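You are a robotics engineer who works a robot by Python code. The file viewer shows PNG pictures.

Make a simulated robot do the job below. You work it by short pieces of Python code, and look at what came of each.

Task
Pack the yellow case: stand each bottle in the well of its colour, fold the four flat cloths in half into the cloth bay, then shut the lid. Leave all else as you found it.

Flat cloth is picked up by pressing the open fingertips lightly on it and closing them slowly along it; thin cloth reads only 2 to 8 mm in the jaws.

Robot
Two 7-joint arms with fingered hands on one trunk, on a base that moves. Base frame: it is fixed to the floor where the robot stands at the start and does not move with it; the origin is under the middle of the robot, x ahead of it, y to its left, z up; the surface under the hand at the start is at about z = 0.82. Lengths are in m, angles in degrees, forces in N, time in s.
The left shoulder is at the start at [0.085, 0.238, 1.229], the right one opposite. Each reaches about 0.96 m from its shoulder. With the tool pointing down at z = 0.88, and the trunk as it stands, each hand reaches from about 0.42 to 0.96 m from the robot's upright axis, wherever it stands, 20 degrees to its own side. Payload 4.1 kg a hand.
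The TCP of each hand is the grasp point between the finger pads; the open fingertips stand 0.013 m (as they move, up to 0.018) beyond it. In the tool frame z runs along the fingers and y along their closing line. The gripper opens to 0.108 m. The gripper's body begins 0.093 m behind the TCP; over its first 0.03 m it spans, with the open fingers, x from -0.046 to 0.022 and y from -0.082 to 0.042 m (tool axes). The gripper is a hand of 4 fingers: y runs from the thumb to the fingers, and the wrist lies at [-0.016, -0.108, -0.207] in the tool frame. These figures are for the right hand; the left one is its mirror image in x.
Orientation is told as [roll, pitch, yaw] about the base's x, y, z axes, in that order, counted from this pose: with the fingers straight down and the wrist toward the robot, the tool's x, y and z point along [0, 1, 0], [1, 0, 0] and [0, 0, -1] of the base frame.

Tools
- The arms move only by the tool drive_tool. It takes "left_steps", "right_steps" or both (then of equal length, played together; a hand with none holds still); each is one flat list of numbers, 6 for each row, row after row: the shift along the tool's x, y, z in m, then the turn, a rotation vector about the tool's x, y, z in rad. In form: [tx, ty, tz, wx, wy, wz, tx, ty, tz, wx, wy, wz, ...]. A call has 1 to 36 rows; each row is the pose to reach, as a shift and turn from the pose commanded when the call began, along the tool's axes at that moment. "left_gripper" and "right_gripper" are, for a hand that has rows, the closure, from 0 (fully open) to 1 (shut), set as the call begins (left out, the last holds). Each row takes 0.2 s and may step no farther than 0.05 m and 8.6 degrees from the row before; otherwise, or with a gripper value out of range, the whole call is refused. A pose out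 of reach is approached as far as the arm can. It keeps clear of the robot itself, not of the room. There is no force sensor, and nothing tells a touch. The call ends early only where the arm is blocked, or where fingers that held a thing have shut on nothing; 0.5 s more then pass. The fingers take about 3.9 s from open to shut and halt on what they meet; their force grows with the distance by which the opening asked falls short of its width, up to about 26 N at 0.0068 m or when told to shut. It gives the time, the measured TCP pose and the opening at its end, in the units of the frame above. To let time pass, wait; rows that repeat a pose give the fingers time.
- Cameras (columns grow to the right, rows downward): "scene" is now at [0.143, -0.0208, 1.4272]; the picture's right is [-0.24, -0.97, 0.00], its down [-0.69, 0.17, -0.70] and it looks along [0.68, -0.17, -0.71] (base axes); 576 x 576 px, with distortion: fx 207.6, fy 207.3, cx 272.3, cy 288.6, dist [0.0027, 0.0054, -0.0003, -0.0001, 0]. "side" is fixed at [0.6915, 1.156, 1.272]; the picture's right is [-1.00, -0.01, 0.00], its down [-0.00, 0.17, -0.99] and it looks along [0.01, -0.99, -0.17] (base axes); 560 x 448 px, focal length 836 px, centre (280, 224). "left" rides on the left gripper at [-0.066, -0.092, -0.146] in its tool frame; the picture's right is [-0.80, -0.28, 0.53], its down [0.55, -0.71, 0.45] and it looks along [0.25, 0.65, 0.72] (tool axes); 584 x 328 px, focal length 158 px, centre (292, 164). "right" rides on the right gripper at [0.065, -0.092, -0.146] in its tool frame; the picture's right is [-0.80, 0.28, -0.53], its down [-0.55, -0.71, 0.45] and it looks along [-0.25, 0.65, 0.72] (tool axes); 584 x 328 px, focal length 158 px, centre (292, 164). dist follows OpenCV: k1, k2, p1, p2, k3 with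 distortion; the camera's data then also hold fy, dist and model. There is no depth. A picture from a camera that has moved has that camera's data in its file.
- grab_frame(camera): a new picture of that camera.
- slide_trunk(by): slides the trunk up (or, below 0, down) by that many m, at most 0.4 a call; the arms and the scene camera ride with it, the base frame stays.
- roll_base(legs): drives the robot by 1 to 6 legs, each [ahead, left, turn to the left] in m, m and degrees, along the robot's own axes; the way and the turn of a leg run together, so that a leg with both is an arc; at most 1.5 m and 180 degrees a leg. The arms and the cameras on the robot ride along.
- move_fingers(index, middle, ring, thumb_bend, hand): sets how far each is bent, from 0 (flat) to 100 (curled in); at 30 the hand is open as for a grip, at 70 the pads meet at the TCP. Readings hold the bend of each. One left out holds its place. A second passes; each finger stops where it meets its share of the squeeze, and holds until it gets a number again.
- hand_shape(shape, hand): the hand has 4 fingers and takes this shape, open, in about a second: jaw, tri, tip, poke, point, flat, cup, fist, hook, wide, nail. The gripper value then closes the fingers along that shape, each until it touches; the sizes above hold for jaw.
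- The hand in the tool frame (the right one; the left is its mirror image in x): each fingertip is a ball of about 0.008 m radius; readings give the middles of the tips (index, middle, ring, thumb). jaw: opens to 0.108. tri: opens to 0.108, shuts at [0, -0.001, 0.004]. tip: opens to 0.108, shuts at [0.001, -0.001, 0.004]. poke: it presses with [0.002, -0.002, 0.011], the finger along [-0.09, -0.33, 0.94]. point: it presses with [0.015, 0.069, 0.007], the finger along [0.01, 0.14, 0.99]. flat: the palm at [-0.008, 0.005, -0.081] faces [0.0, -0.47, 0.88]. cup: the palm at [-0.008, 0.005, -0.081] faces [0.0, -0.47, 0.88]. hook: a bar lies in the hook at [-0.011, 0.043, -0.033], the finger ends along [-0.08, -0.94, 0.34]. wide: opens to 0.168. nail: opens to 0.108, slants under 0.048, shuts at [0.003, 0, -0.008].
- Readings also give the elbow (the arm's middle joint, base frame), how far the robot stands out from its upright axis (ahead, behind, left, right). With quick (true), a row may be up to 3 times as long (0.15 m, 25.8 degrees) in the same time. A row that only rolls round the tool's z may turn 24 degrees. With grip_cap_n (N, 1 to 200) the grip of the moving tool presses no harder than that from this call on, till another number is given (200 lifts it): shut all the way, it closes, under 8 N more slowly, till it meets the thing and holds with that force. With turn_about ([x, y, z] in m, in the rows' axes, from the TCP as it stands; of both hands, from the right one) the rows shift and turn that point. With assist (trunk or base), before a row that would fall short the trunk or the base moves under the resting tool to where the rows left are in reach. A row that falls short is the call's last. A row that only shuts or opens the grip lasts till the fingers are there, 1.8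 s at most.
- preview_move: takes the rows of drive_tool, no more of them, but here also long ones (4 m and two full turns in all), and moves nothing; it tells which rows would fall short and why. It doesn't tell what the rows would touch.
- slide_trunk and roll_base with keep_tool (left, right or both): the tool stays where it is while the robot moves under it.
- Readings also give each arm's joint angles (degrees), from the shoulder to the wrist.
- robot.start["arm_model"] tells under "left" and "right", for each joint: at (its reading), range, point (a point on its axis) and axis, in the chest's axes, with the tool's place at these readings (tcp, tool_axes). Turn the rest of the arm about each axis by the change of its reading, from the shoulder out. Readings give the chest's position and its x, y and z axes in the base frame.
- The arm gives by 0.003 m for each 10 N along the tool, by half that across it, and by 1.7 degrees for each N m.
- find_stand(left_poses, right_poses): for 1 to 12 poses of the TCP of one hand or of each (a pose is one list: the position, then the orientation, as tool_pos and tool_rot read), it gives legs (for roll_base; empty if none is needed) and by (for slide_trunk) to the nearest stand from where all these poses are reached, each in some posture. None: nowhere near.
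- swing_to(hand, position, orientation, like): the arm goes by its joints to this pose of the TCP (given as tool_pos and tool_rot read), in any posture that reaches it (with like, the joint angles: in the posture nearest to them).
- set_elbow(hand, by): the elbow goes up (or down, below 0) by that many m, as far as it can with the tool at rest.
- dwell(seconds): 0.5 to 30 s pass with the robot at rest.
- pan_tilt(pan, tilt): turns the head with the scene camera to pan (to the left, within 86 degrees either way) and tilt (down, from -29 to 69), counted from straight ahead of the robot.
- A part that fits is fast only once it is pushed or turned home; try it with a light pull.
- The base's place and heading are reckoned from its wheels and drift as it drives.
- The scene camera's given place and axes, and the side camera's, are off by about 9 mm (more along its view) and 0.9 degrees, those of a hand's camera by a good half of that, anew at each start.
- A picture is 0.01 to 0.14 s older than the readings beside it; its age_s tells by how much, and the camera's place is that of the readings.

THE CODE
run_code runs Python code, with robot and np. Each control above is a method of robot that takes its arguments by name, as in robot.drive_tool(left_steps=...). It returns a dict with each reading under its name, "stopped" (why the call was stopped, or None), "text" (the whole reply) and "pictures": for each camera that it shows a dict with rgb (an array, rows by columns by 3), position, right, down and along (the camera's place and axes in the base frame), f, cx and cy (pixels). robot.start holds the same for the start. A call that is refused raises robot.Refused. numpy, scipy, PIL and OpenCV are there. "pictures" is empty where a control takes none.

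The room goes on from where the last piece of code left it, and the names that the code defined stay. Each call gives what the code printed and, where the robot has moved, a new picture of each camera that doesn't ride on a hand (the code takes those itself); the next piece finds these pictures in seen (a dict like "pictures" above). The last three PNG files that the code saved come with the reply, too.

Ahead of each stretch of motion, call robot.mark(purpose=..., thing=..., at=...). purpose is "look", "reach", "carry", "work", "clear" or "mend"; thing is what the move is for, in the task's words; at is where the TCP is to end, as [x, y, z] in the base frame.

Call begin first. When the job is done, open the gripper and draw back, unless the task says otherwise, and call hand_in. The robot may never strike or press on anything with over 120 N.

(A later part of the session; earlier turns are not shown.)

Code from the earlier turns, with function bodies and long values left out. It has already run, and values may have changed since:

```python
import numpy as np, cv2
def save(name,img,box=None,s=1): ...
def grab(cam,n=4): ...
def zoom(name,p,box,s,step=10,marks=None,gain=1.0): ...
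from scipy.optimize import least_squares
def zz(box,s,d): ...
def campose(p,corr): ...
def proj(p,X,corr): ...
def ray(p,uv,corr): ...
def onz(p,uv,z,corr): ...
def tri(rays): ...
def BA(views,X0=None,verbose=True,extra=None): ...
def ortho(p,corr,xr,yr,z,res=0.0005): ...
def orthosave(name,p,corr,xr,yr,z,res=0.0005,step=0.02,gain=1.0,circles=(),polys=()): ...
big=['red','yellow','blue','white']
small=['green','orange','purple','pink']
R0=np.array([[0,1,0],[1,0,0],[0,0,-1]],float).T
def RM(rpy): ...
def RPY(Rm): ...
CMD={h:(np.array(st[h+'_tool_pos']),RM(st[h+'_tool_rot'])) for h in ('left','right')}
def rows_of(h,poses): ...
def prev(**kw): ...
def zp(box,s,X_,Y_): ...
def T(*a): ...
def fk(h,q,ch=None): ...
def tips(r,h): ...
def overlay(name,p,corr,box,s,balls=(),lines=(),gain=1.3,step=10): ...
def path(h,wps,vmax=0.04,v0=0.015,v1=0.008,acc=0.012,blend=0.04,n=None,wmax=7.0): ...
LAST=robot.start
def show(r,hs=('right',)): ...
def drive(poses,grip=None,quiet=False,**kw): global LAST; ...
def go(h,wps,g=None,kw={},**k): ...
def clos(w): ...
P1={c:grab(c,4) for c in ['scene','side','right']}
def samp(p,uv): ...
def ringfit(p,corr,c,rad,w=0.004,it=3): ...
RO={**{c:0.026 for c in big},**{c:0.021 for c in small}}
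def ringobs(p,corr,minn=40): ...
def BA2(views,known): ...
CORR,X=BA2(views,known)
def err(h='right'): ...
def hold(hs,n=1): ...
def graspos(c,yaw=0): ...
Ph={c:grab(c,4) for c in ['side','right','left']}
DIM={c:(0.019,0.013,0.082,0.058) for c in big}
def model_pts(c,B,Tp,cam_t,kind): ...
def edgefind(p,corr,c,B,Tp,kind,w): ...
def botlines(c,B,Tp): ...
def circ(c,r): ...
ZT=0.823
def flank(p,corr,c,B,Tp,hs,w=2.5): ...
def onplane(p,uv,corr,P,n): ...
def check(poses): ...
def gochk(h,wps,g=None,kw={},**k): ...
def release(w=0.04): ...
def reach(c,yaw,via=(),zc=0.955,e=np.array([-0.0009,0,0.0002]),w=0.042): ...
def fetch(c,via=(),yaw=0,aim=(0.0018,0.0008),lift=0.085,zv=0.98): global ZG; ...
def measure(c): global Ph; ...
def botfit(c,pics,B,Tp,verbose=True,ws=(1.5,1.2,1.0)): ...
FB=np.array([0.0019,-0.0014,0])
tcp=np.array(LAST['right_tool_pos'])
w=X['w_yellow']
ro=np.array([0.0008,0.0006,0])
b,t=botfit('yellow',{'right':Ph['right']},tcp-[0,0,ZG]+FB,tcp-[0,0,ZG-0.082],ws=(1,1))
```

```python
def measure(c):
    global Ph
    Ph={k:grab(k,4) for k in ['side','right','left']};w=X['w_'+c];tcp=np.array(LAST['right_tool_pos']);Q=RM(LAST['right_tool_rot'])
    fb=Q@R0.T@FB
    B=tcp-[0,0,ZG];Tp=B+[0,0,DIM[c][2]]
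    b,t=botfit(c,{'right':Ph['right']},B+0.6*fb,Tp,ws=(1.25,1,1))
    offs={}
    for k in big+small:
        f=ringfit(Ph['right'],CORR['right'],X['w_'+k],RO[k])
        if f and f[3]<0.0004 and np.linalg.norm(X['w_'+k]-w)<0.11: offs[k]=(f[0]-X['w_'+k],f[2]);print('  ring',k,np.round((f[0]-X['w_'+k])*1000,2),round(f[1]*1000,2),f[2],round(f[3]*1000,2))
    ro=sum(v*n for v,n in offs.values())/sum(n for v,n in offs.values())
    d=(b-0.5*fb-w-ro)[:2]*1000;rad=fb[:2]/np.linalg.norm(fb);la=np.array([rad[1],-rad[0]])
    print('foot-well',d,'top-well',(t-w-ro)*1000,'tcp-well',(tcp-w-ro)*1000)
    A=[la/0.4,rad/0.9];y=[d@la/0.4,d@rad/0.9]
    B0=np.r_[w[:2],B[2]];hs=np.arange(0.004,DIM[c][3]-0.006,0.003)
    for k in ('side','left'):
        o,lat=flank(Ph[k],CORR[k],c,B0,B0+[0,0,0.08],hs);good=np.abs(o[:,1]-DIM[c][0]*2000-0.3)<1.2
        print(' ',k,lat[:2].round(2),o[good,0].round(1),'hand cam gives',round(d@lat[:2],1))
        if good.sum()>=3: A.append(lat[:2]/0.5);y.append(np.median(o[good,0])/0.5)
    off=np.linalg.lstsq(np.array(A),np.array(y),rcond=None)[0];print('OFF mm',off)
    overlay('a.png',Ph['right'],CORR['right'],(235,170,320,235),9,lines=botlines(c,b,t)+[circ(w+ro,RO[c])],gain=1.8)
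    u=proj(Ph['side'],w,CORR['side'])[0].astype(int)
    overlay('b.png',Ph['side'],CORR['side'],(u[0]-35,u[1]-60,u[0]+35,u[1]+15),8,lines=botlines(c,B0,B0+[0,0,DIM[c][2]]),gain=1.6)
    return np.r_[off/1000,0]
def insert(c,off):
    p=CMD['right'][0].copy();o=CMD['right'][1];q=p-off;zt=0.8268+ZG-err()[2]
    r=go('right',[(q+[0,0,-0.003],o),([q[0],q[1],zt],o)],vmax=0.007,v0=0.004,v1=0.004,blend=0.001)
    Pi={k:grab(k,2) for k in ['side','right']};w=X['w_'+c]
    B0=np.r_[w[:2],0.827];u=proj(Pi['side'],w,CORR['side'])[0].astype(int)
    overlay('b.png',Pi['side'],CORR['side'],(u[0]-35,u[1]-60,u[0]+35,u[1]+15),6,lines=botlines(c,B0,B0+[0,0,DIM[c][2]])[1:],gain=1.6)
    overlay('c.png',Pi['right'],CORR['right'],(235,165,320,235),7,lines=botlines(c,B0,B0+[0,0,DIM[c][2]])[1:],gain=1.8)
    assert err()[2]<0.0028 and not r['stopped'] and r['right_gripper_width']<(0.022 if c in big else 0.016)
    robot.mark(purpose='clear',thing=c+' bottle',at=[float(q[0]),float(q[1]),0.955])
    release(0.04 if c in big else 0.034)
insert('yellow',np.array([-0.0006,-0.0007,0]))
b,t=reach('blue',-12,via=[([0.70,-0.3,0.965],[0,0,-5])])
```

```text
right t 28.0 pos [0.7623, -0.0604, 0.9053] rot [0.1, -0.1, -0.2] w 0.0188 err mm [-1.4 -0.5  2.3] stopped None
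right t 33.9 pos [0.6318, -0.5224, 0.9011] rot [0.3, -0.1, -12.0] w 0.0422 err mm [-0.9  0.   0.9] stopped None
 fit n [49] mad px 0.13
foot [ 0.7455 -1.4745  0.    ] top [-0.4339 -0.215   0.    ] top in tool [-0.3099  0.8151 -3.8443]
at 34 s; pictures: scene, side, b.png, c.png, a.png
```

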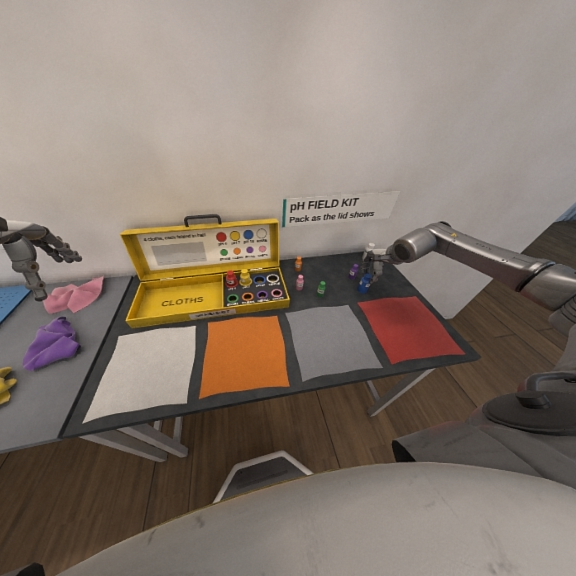

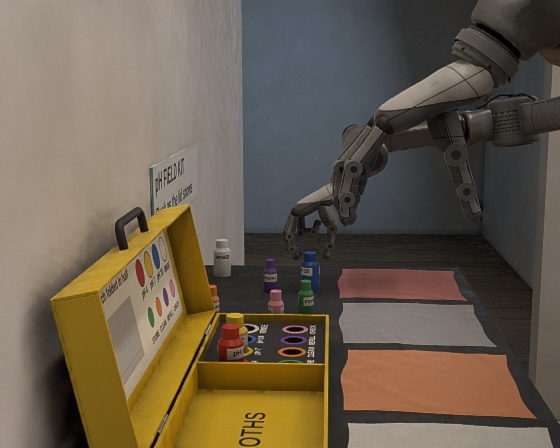

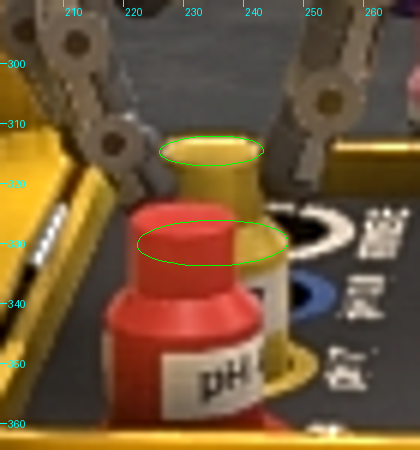

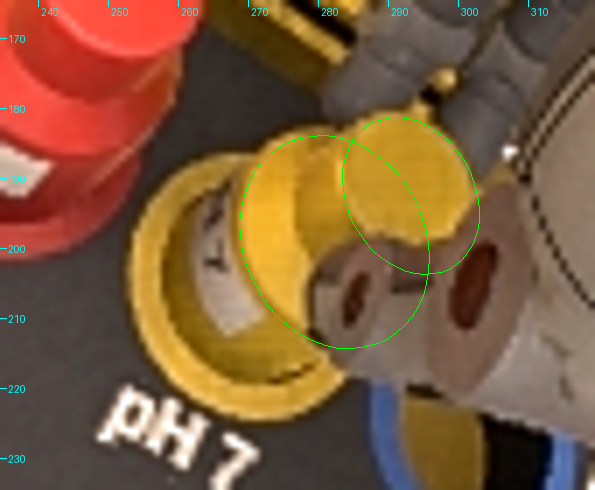

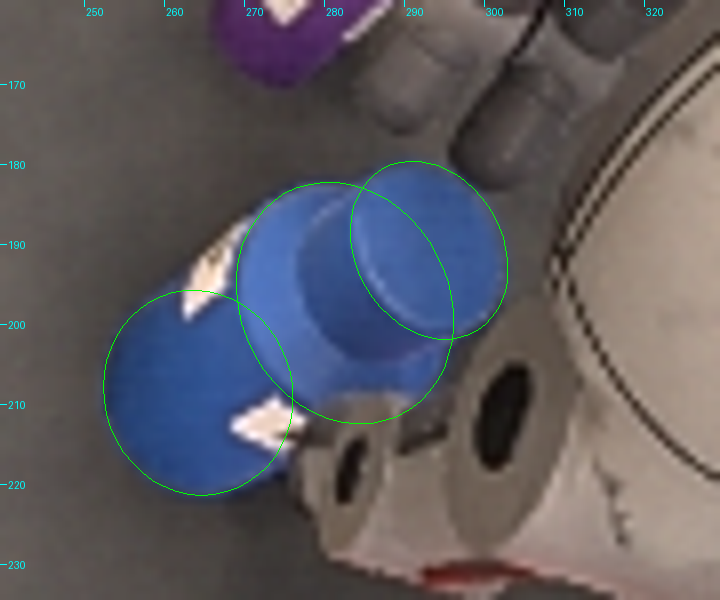

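```python
off=fetch('blue',via=[([0.72,-0.27,0.985],[0,0,-3])],aim=(0.0024,0.0011))
```

```text
right t 35.8 pos [0.6317, -0.5225, 0.9006] rot [0.3, -0.1, -12.1] w 0.0163 err mm [-1.  -0.1  0.4] stopped None
[[0.0086, 0.0127, 0.0051], [-0.0101, 0.0146, 0.004], [-0.0268, -0.0067, -0.0663], [-0.0009, -0.0198, 0.003]]
right t 40.0 pos [0.7599, -0.1171, 0.9373] rot [0.0, 0.0, 0.1] w 0.0158 err mm [-0.6 -0.6  1.3] stopped None
 fit n [49] mad px 0.11
  ring blue [0.8  0.65 0.  ] 25.88 19 0.1
  ring white [0.63 0.13 0.  ] 26.05 38 0.21
  ring orange [0.69 0.68 0.  ] 21.11 69 0.09
  ring purple [0.81 0.5  0.  ] 21.01 68 0.12
  ring pink [0.76 0.25 0.  ] 21.16 68 0.13
foot-well [ 0.7088 -1.2186] top-well [ 0.6332 -0.0784 88.9263] tcp-well [ 1.087   0.1109 84.5263]
  side [-1.   -0.05] [-0.3  1.2  0.4  0.4] hand cam gives -0.6
  left [-0.82 -0.58] [0.8 0.5 0.2 0.9] hand cam gives 0.1
OFF mm [-0.0612 -0.8698]
at 40 s; pictures: scene, side, a.png, b.png
```

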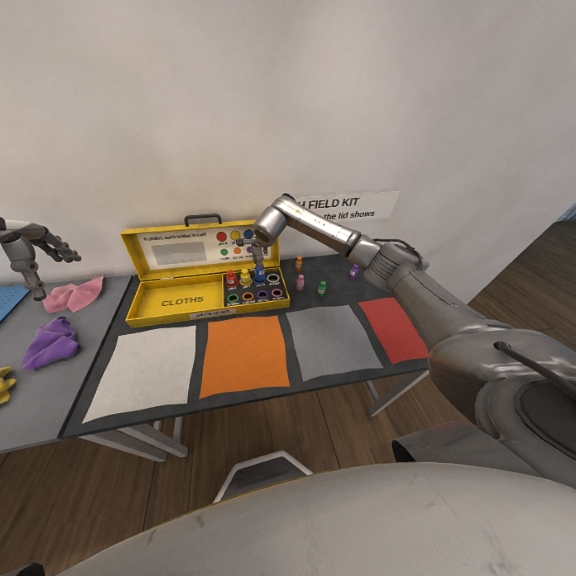

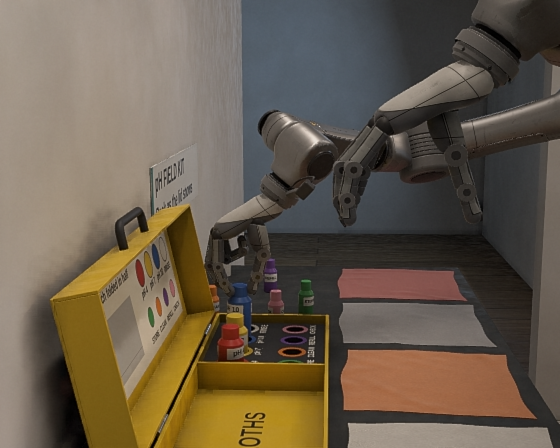

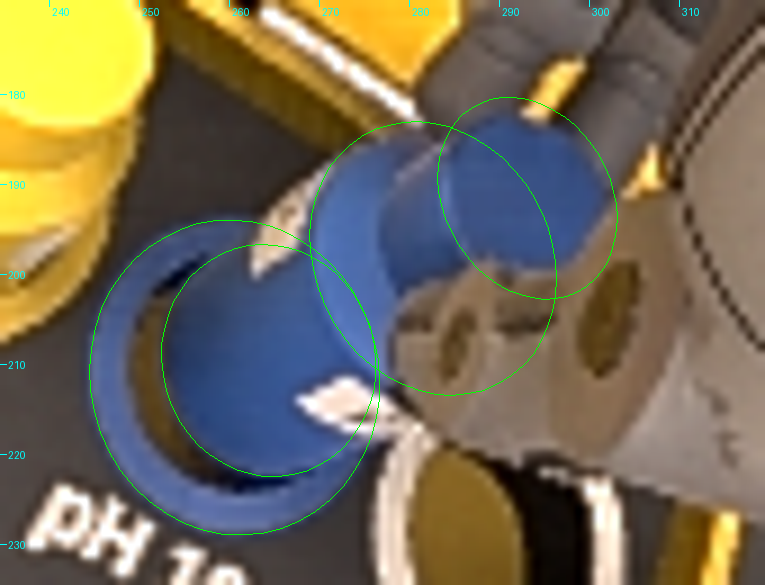

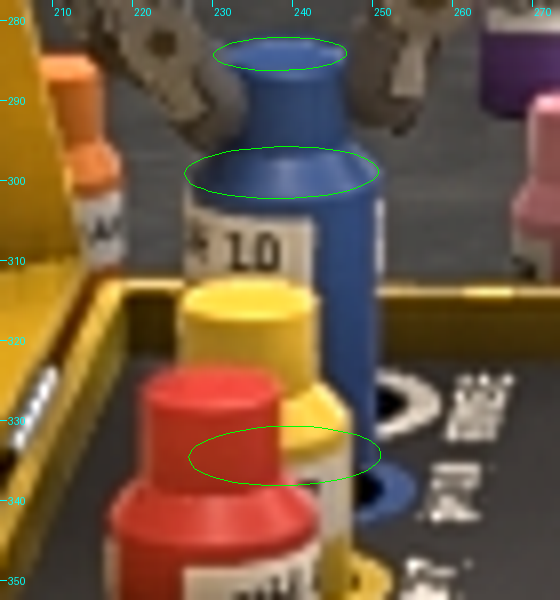

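```python
insert('blue',off)
b,t=reach('green',0,zc=0.945,w=0.036)
```

```text
right t 41.5 pos [0.7595, -0.1156, 0.9054] rot [0.0, 0.0, 0.1] w 0.0158 err mm [-1.   0.1  2.3] stopped None
right t 46.2 pos [0.6458, -0.3439, 0.8876] rot [0.1, 0.0, 0.1] w 0.0362 err mm [-0.6 -0.1  1.5] stopped None
 fit n [33] mad px 0.15
foot [ 1.2487 -0.8943  0.    ] top [-0.4879  0.5943  0.    ] top in tool [ 0.6674  0.5823 -3.2256]
at 46 s; pictures: scene, side, b.png, c.png, a.png
```

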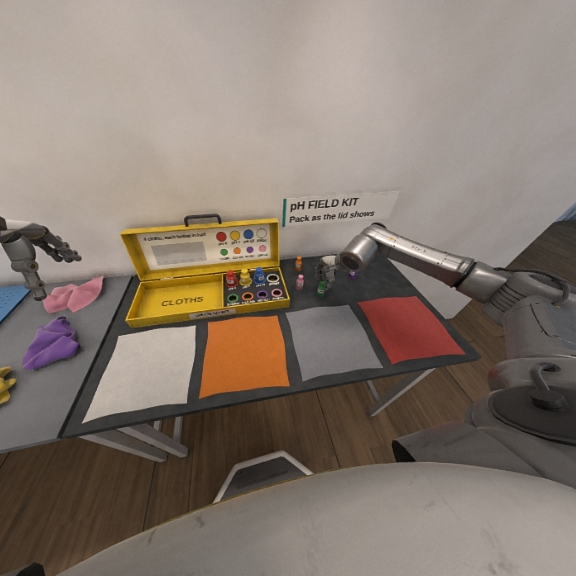

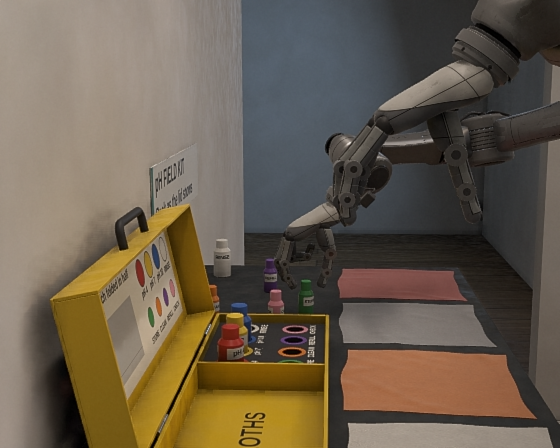

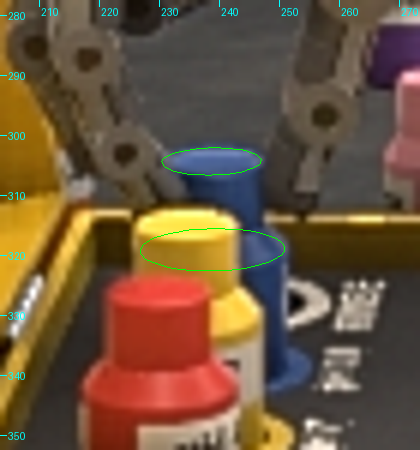

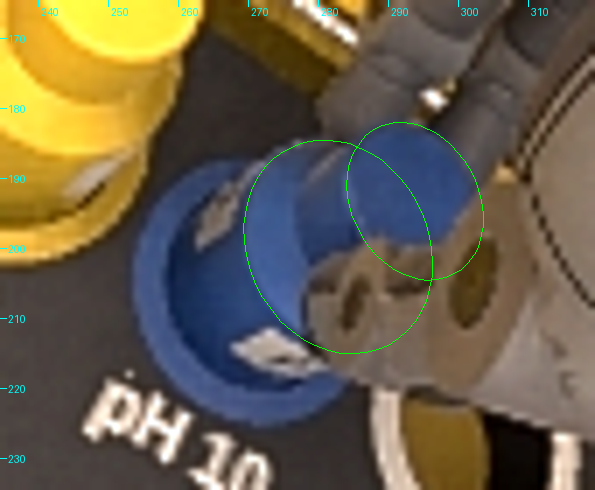

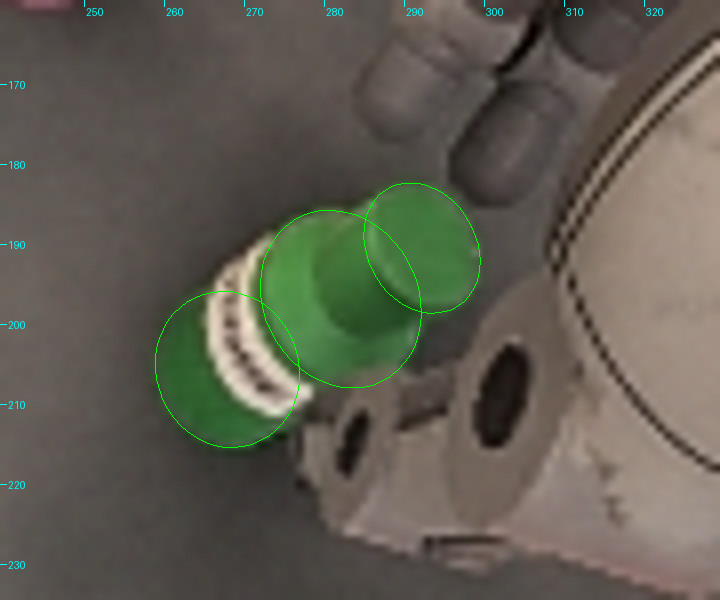

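```python
def fetch(c,via=(),yaw=0,aim=(0.0018,0.0008),lift=0.085,zv=0.98,cap=12):
    global ZG
    r=drive(hold(['right']),{'right':1.0},grip_cap_n=cap)
    print(r['right_fingertips'])
    assert 0.004<r['right_gripper_width']<0.03
    ZG=r['right_tool_pos'][2]-ZT     # TCP above the foot
    w=X['w_'+c];p=CMD['right'][0];o=RPY(CMD['right'][1])
    robot.mark(purpose='carry',thing=c+' bottle',at=[float(w[0]),float(w[1]),0.827+ZG])
    zh=0.859+ZG-0.001
    r=gochk('right',[(p+[0,0,lift],o)]+list(via)+[([w[0],w[1],zv],[0,0,yaw]),([w[0]+aim[0],w[1]+aim[1],zh],[0,0,yaw],0.02)],v1=0.005,blend=0.035,vmax=0.045)
    return measure(c)
off=fetch('green',aim=(0.002,0.0012),lift=0.075,zv=0.96,cap=10)
```

```text
right t 48.3 pos [0.6458, -0.344, 0.8873] rot [0.1, 0.0, 0.1] w 0.0118 err mm [-0.6 -0.2  1.2] stopped None
[[0.0102, 0.0124, 0.0042], [-0.0091, 0.0119, 0.0043], [-0.0273, -0.0075, -0.0645], [-0.0005, -0.0151, 0.0023]]
right t 52.2 pos [0.6795, 0.0008, 0.9234] rot [0.1, 0.0, 0.1] w 0.0091 err mm [-1.4  0.1  1.1] stopped None
 fit n [45] mad px 0.13
  ring green [0.5  1.07 0.  ] 20.88 37 0.19
  ring orange [0.92 0.45 0.  ] 21.28 48 0.28
foot-well [-1.7753  2.8109] top-well [-2.005   2.5253 74.2912] tcp-well [-0.1579  0.5832 70.5912]
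  side [-1.    0.01] [1.7 0.9 0.5 1.8 1.9] hand cam gives 1.8
  left [-0.81 -0.58] [ 0.7  0.1 -0.3] hand cam gives -0.2
OFF mm [-1.7816  2.6857]
at 52 s; pictures: scene, side, a.png, b.png
```

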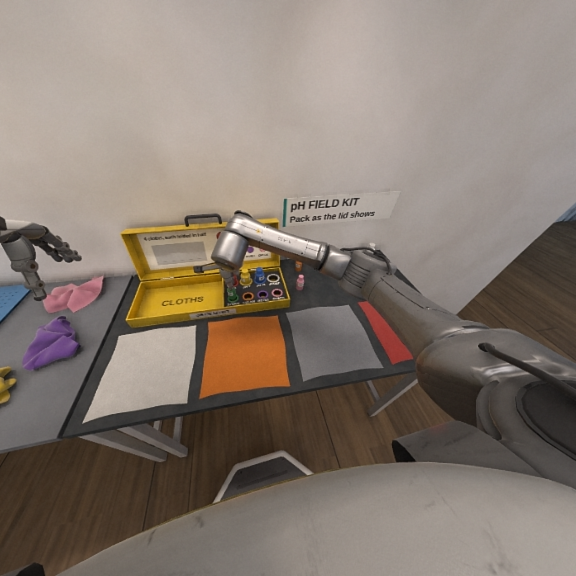

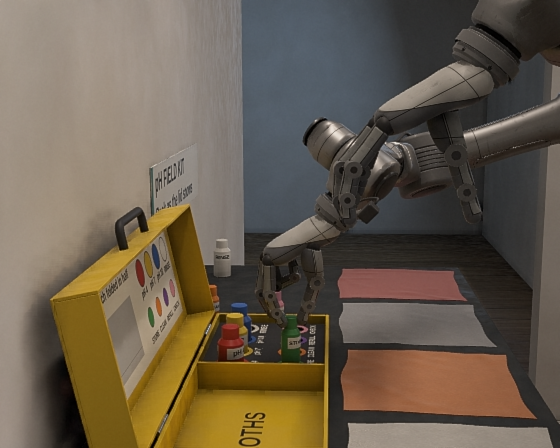

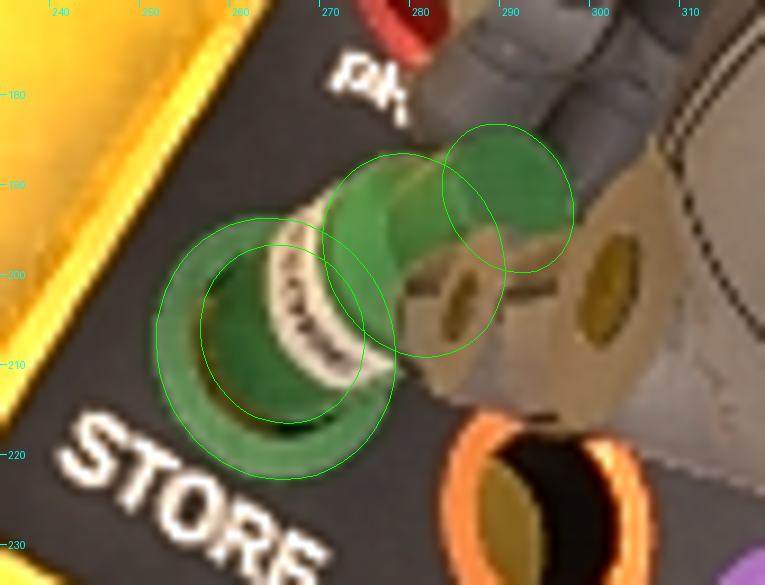

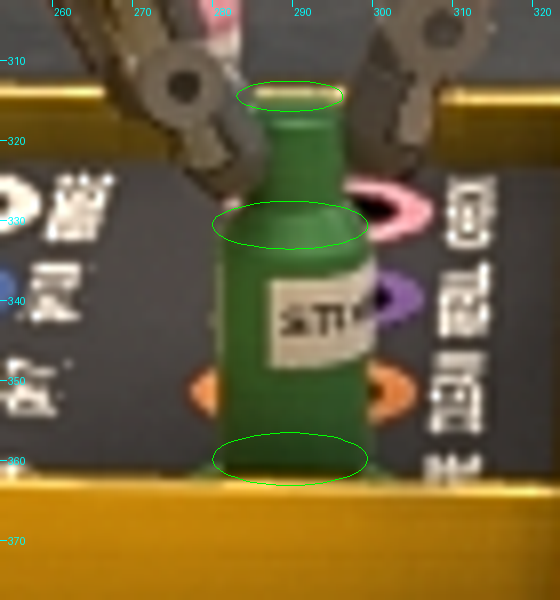

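```python
w=X['w_green'];B0=np.r_[w[:2],LAST['right_tool_pos'][2]-ZG]
zoom('a.png',Ph['side'],(265,300,315,370),14,10,gain=1.8)
u=proj(Ph['left'],w,CORR['left'])[0].astype(int)
overlay('b.png',Ph['left'],CORR['left'],(u[0]-25,u[1]-45,u[0]+35,u[1]+15),14,lines=botlines('green',B0,B0+[0,0,0.068]),gain=1.6)
Bp=X['c_green']-[0,0,0.068]
overlay('c.png',P1['side'],CORR['side'],(280,265,330,320),14,lines=botlines('green',Bp,Bp+[0,0,0.068]),gain=1.8)
print(LAST['right_fingertips'])
```

```text
[[0.01, 0.0104, 0.0053], [-0.0086, 0.0126, 0.005], [-0.0281, -0.0044, -0.0711], [0.0004, -0.0157, 0.0038]]
at 52 s; pictures: a.png, b.png, c.png
```

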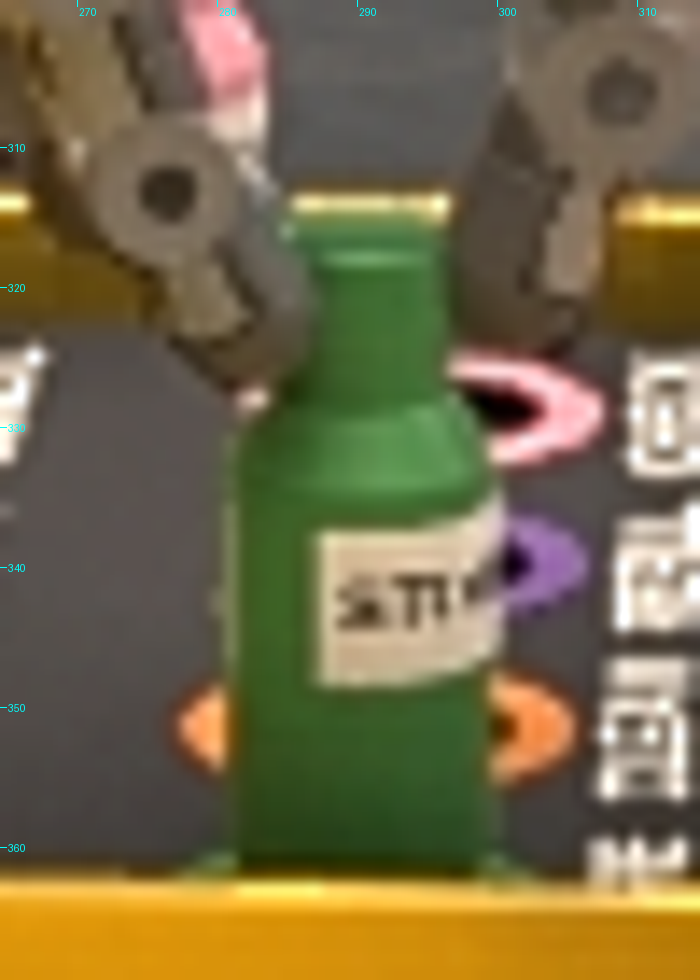

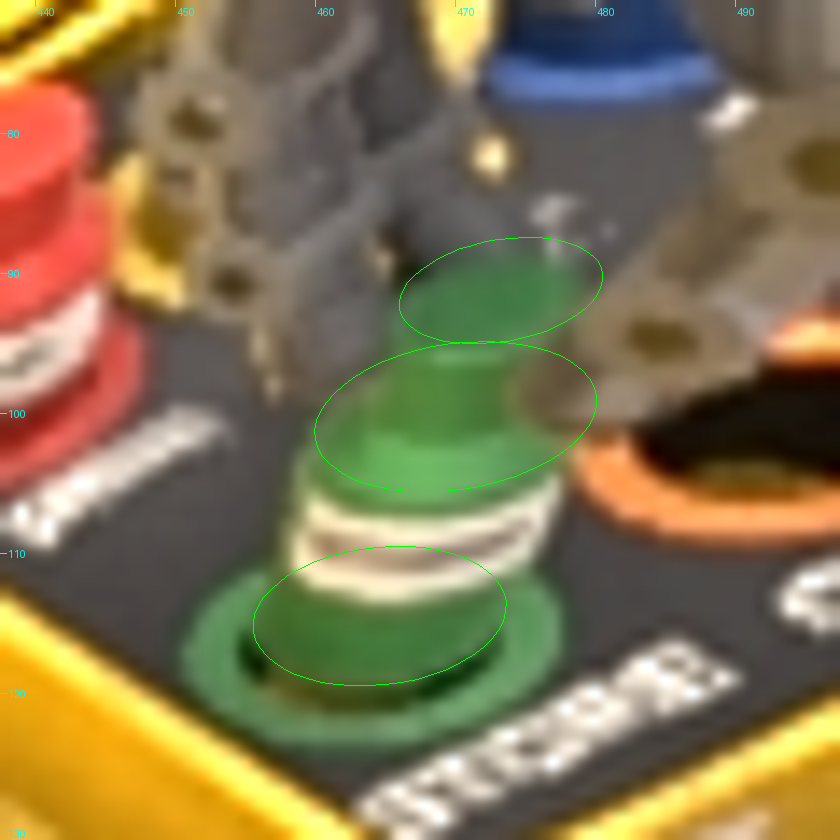

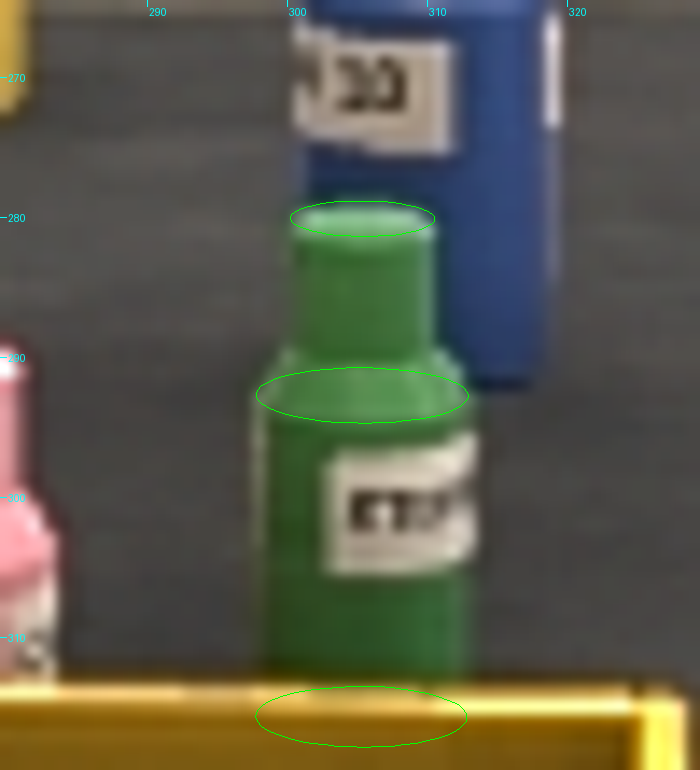

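```python
ZG+=0.0013
insert('green',np.array([-0.0011,0.0018,0]))
b,t=reach('orange',-10,via=[([0.72,-0.25,0.95],[0,0,-4])],zc=0.945,w=0.036,e=np.array([-0.0009,0,0.001]))
print(LAST['right_joint angles'])
```

```text
right t 53.7 pos [0.6811, -0.0012, 0.8929] rot [0.0, 0.0, 0.1] w 0.0086 err mm [-0.9 -0.1  1.6] stopped None
right t 59.2 pos [0.8164, -0.3061, 0.8867] rot [0.2, 0.2, -10.0] w 0.0335 err mm [-0.7 -0.4  1.4] stopped None
 fit n [68] mad px 0.1
foot [ 2.7495 -1.0284  0.    ] top [1.1025 0.6714 0.    ] top in tool [ 1.2381  2.089  -4.1406]
[57.1, 44.0, -42.4, 57.8, -132.9, 59.7, -148.2]
at 59 s; pictures: scene, side, b.png, c.png, a.png
```

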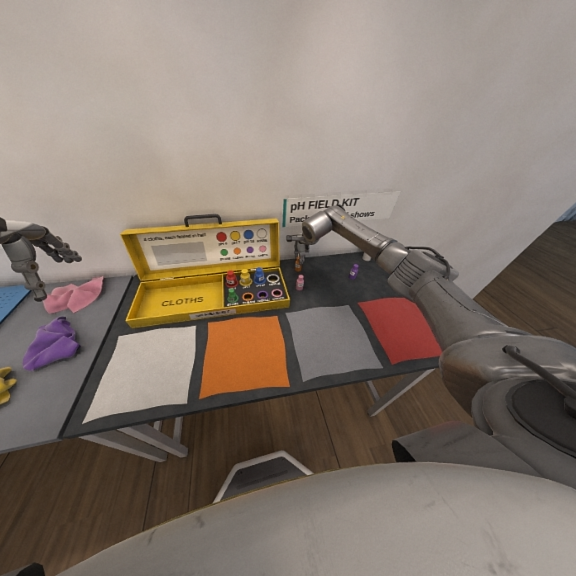

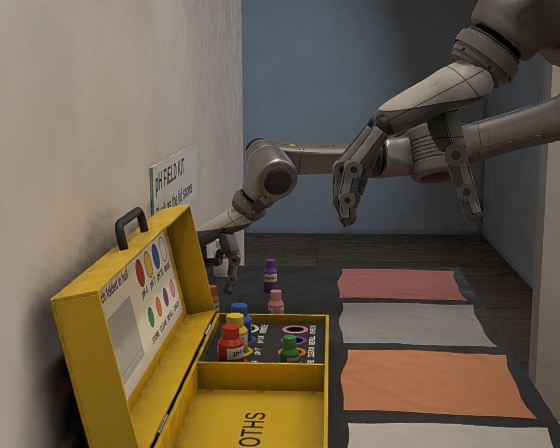

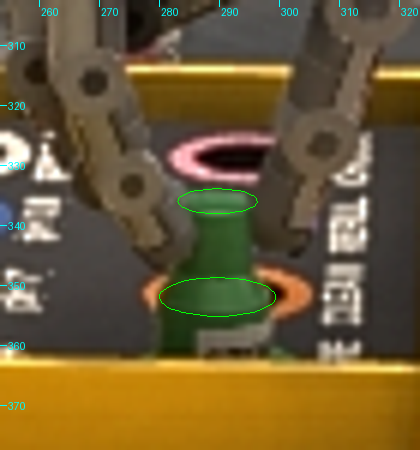

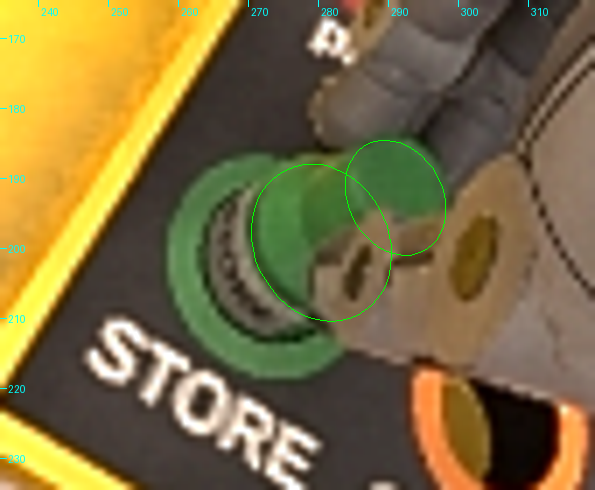

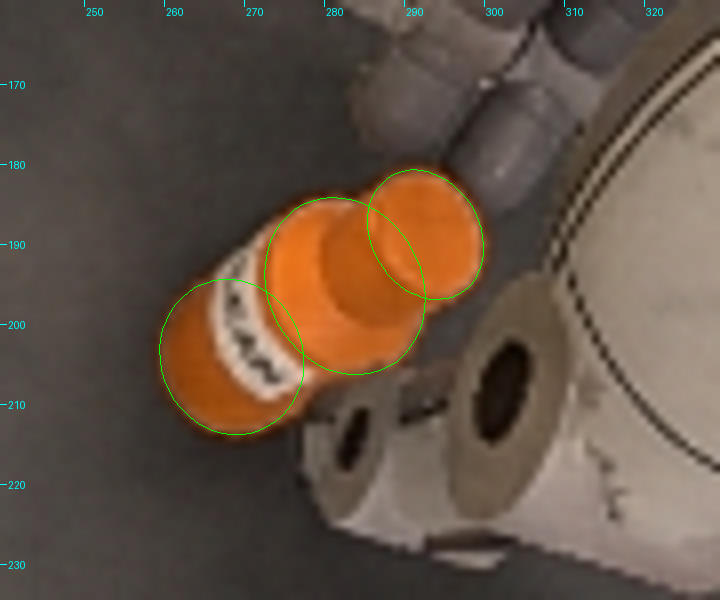

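```python
def fetch(c,via=(),yaw=0,aim=(0.0018,0.0008),lift=0.085,zv=0.98,cap=12,shift=None,dz=0):
    global ZG
    if shift is None: r=drive(hold(['right']),{'right':1.0},grip_cap_n=cap)
    else:
        p,Q=CMD['right'];r=drive({'right':[(p+Q@np.array(shift),Q)]*5},{'right':1.0},grip_cap_n=cap)
    print(r['right_fingertips'])
    assert 0.004<r['right_gripper_width']<(0.0215 if c in big else 0.0145)
    ZG=r['right_tool_pos'][2]-ZT+dz     # TCP above the foot
    w=X['w_'+c];p=CMD['right'][0];o=RPY(CMD['right'][1])
    robot.mark(purpose='carry',thing=c+' bottle',at=[float(w[0]),float(w[1]),0.827+ZG])
    zh=0.859+ZG-0.001
    r=gochk('right',[(p+[0,0,lift],o)]+list(via)+[([w[0],w[1],zv],[0,0,yaw]),([w[0]+aim[0],w[1]+aim[1],zh],[0,0,yaw],0.02)],v1=0.005,blend=0.035,vmax=0.045)
    print(r['right_fingertips'])
    return measure(c)
off=fetch('orange',via=[([0.72,-0.25,0.97],[0,0,-4])],aim=(0.0025,0.0003),lift=0.08,zv=0.96,cap=10,shift=[0.0006,0.0018,0],dz=0.001)
```

```text
right t 60.7 pos [0.8179, -0.3057, 0.8862] rot [0.2, 0.2, -10.0] w 0.01 err mm [-1.1 -0.3  0.9] stopped None
[[0.0092, 0.012, 0.0039], [-0.0094, 0.0134, 0.0051], [-0.0266, -0.0075, -0.0621], [-0.0006, -0.0139, 0.0031]]
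right t 64.3 pos [0.6769, -0.0563, 0.9236] rot [0.3, 0.1, 0.2] w 0.0095 err mm [-1.4 -0.   1.4] stopped None
[[0.0095, 0.0103, 0.0041], [-0.0093, 0.0127, 0.0047], [-0.0277, -0.0049, -0.0715], [0.0007, -0.0142, 0.0028]]
 fit n [63] mad px 0.17
  ring red [-0.28  1.65  0.  ] 25.08 25 0.19
  ring green [0.68 1.01 0.  ] 21.07 30 0.26
  ring orange [0.6  0.75 0.  ] 21.12 44 0.36
foot-well [2.3961 1.3095] top-well [ 1.0444 -1.8037 74.5985] tcp-well [ 0.7463 -0.7974 70.7985]
  side [-1.    0.01] [-2.3 -2.2] hand cam gives -2.4
  left [-0.86 -0.51] [-1.4 -1.4 -1.8] hand cam gives -2.7
OFF mm [1.5177 1.4888]
at 64 s; pictures: scene, side, a.png, b.png
```

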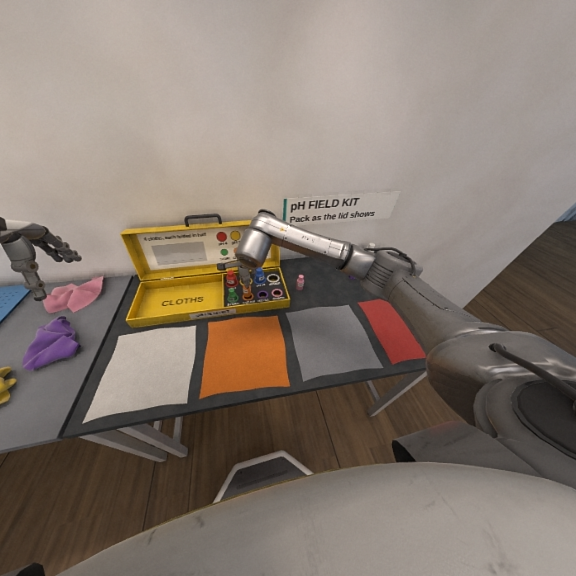

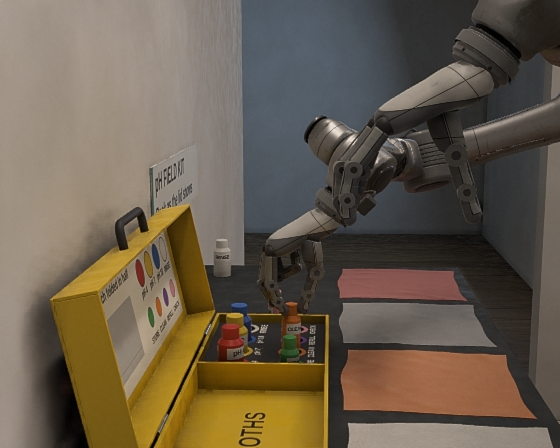

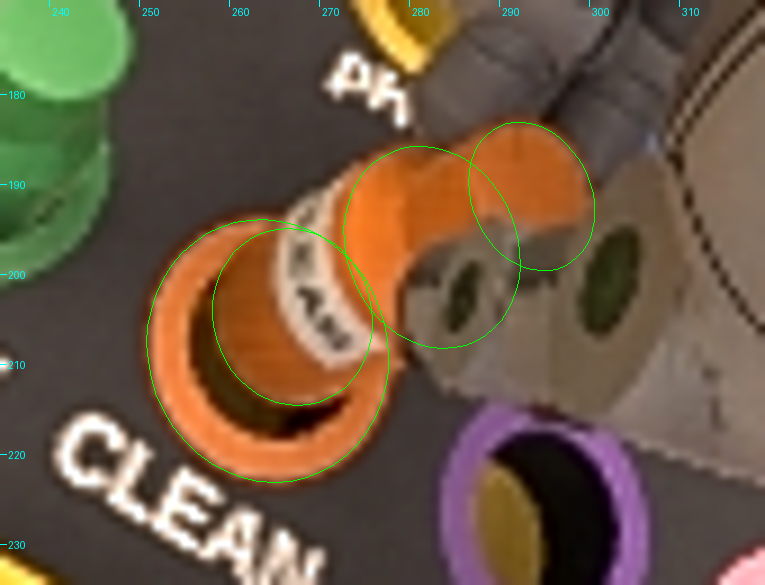

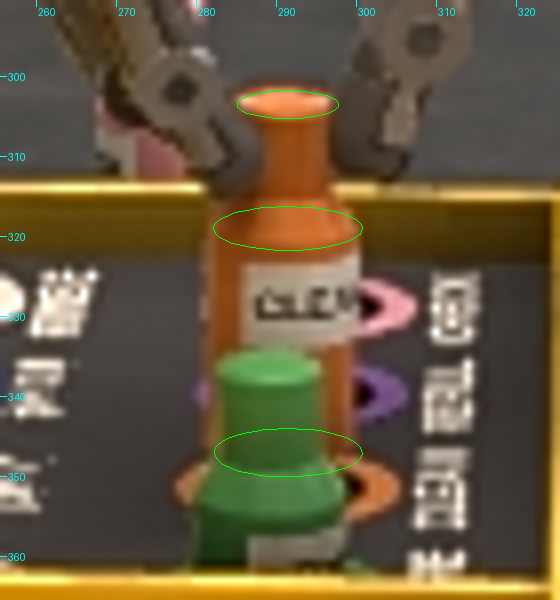

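```python
ZG-=0.0005
insert('orange',np.array([0.0019,0.0009,0]))
b,t=reach('purple',-15,via=[([0.69,-0.3,0.95],[0,0,-7])],zc=0.945,w=0.036,e=np.array([-0.0013,0,0.001]))
```

```text
right t 65.8 pos [0.6748, -0.0574, 0.8911] rot [0.3, 0.1, 0.2] w 0.0098 err mm [-1.6 -0.2  2. ] stopped None
right t 71.8 pos [0.715, -0.521, 0.8859] rot [0.0, 0.0, -14.8] w 0.0347 err mm [-0.6  0.   0.6] stopped None
 fit n [40] mad px 0.13
foot [ 0.8157 -1.532   0.    ] top [-0.6016  0.52    0.    ] top in tool [ 0.1306  0.02   -4.9365]
at 72 s; pictures: scene, side, b.png, c.png, a.png
```

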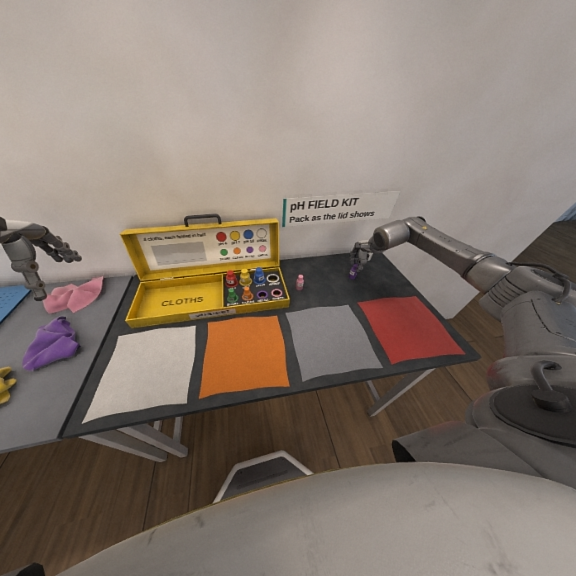

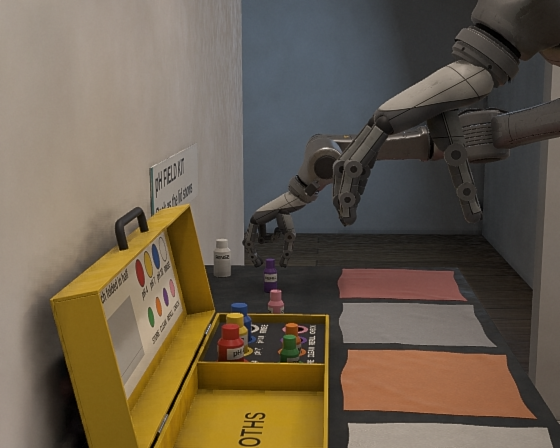

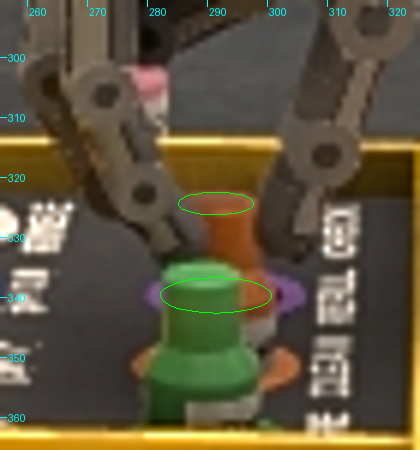

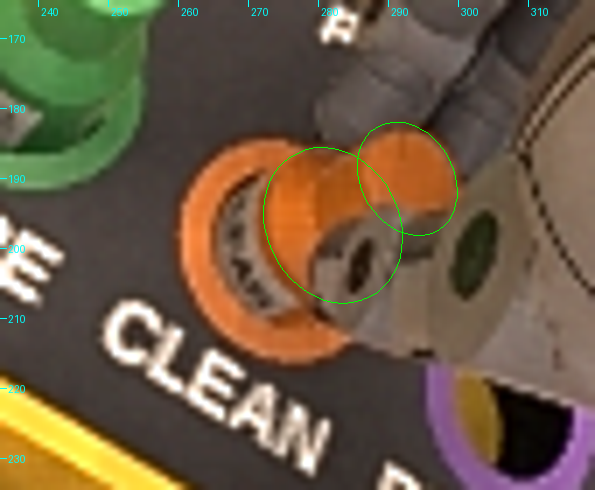

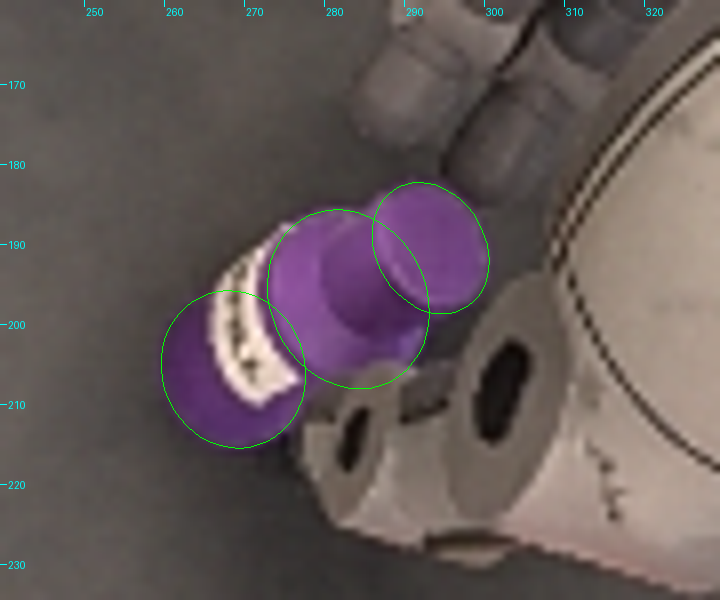

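```python
off=fetch('purple',via=[([0.68,-0.27,0.972],[0,0,-5])],aim=(0.0018,0.0003),lift=0.08,zv=0.965,cap=10,dz=0.0007)
```

```text
right t 73.7 pos [0.7149, -0.5209, 0.886] rot [0.0, 0.0, -14.8] w 0.0091 err mm [-0.7  0.1  0.7] stopped None
[[0.009, 0.0127, 0.0055], [-0.009, 0.0132, 0.0044], [-0.0271, -0.0076, -0.0644], [-0.0002, -0.0139, 0.0049]]
right t 78.0 pos [0.6734, -0.1132, 0.9225] rot [0.0, 0.1, -0.1] w 0.0098 err mm [-0.9 -0.8  0.8] stopped None
[[0.0092, 0.0118, 0.0033], [-0.009, 0.0132, 0.0044], [-0.0266, -0.0033, -0.0708], [0.0006, -0.0141, 0.0031]]
 fit n [55] mad px 0.15
  ring yellow [0.35 0.52 0.  ] 25.71 26 0.17
  ring orange [0.67 0.7  0.  ] 21.1 36 0.13
  ring purple [0.37 0.5  0.  ] 20.85 37 0.14
  ring pink [0.87 0.15 0.  ] 21.26 47 0.14
foot-well [ 0.4677 -0.8505] top-well [ 0.5001 -2.0007 73.9696] tcp-well [ 0.2647 -0.9192 69.6696]
  side [-1.    0.01] [-0.2] hand cam gives -0.5
  left [-0.9  -0.45] [ 1.2  1.2 -0. ] hand cam gives -0.0
OFF mm [-0.4173 -0.6076]
at 78 s; pictures: scene, side, a.png, b.png
```

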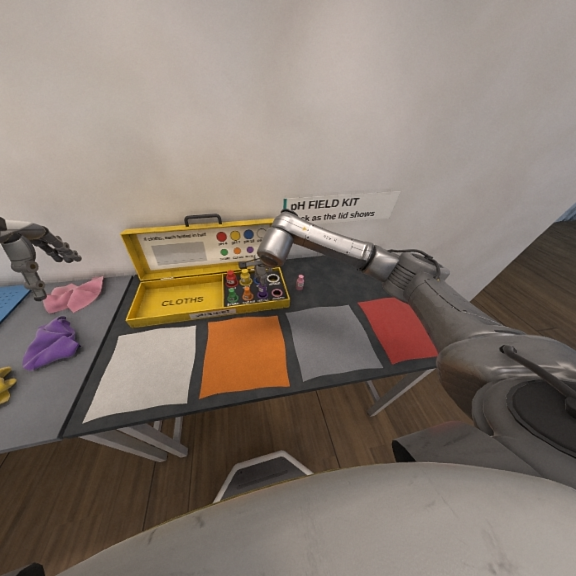

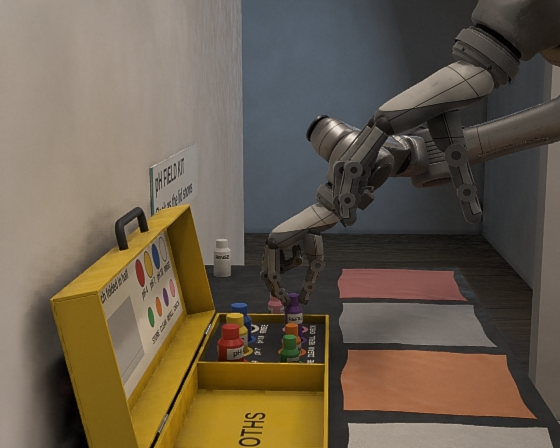

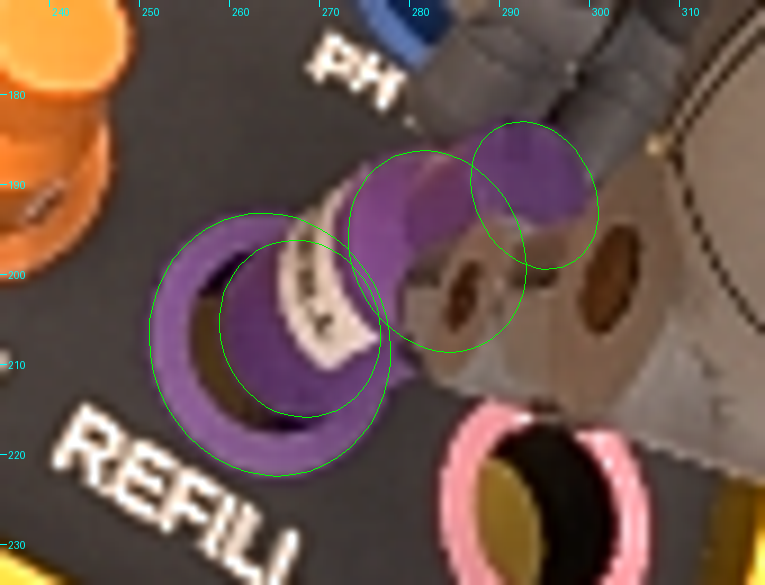

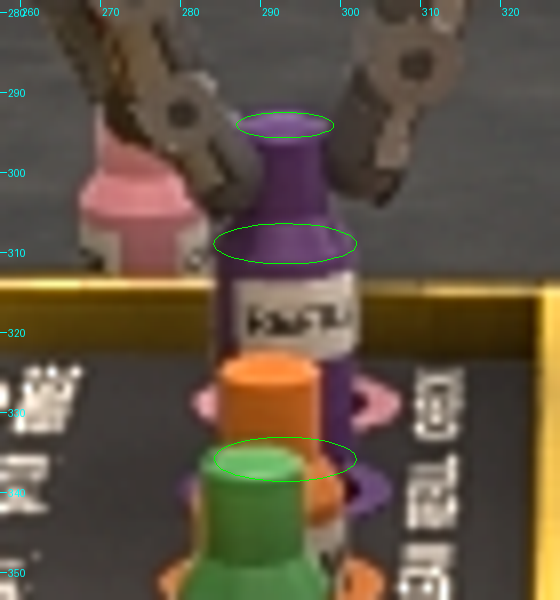

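```python
insert('purple',np.array([0.0,-0.0008,0]))
b,t=reach('pink',0,zc=0.935,w=0.036,e=np.array([-0.0011,-0.0002,0.001]))
```

```text
right t 79.5 pos [0.6734, -0.1122, 0.8914] rot [0.0, 0.0, -0.1] w 0.0096 err mm [-0.9 -0.6  1.7] stopped None
right t 84.1 pos [0.7011, -0.2731, 0.8861] rot [0.0, 0.1, -0.1] w 0.0337 err mm [-0.7  0.3  0.8] stopped None
 fit n [68] mad px 0.11
foot [ 1.0393 -0.473   0.    ] top [-0.6273  0.6947  0.    ] top in tool [ 0.1591  0.3593 -4.7339]
at 84 s; pictures: scene, side, b.png, c.png, a.png
```

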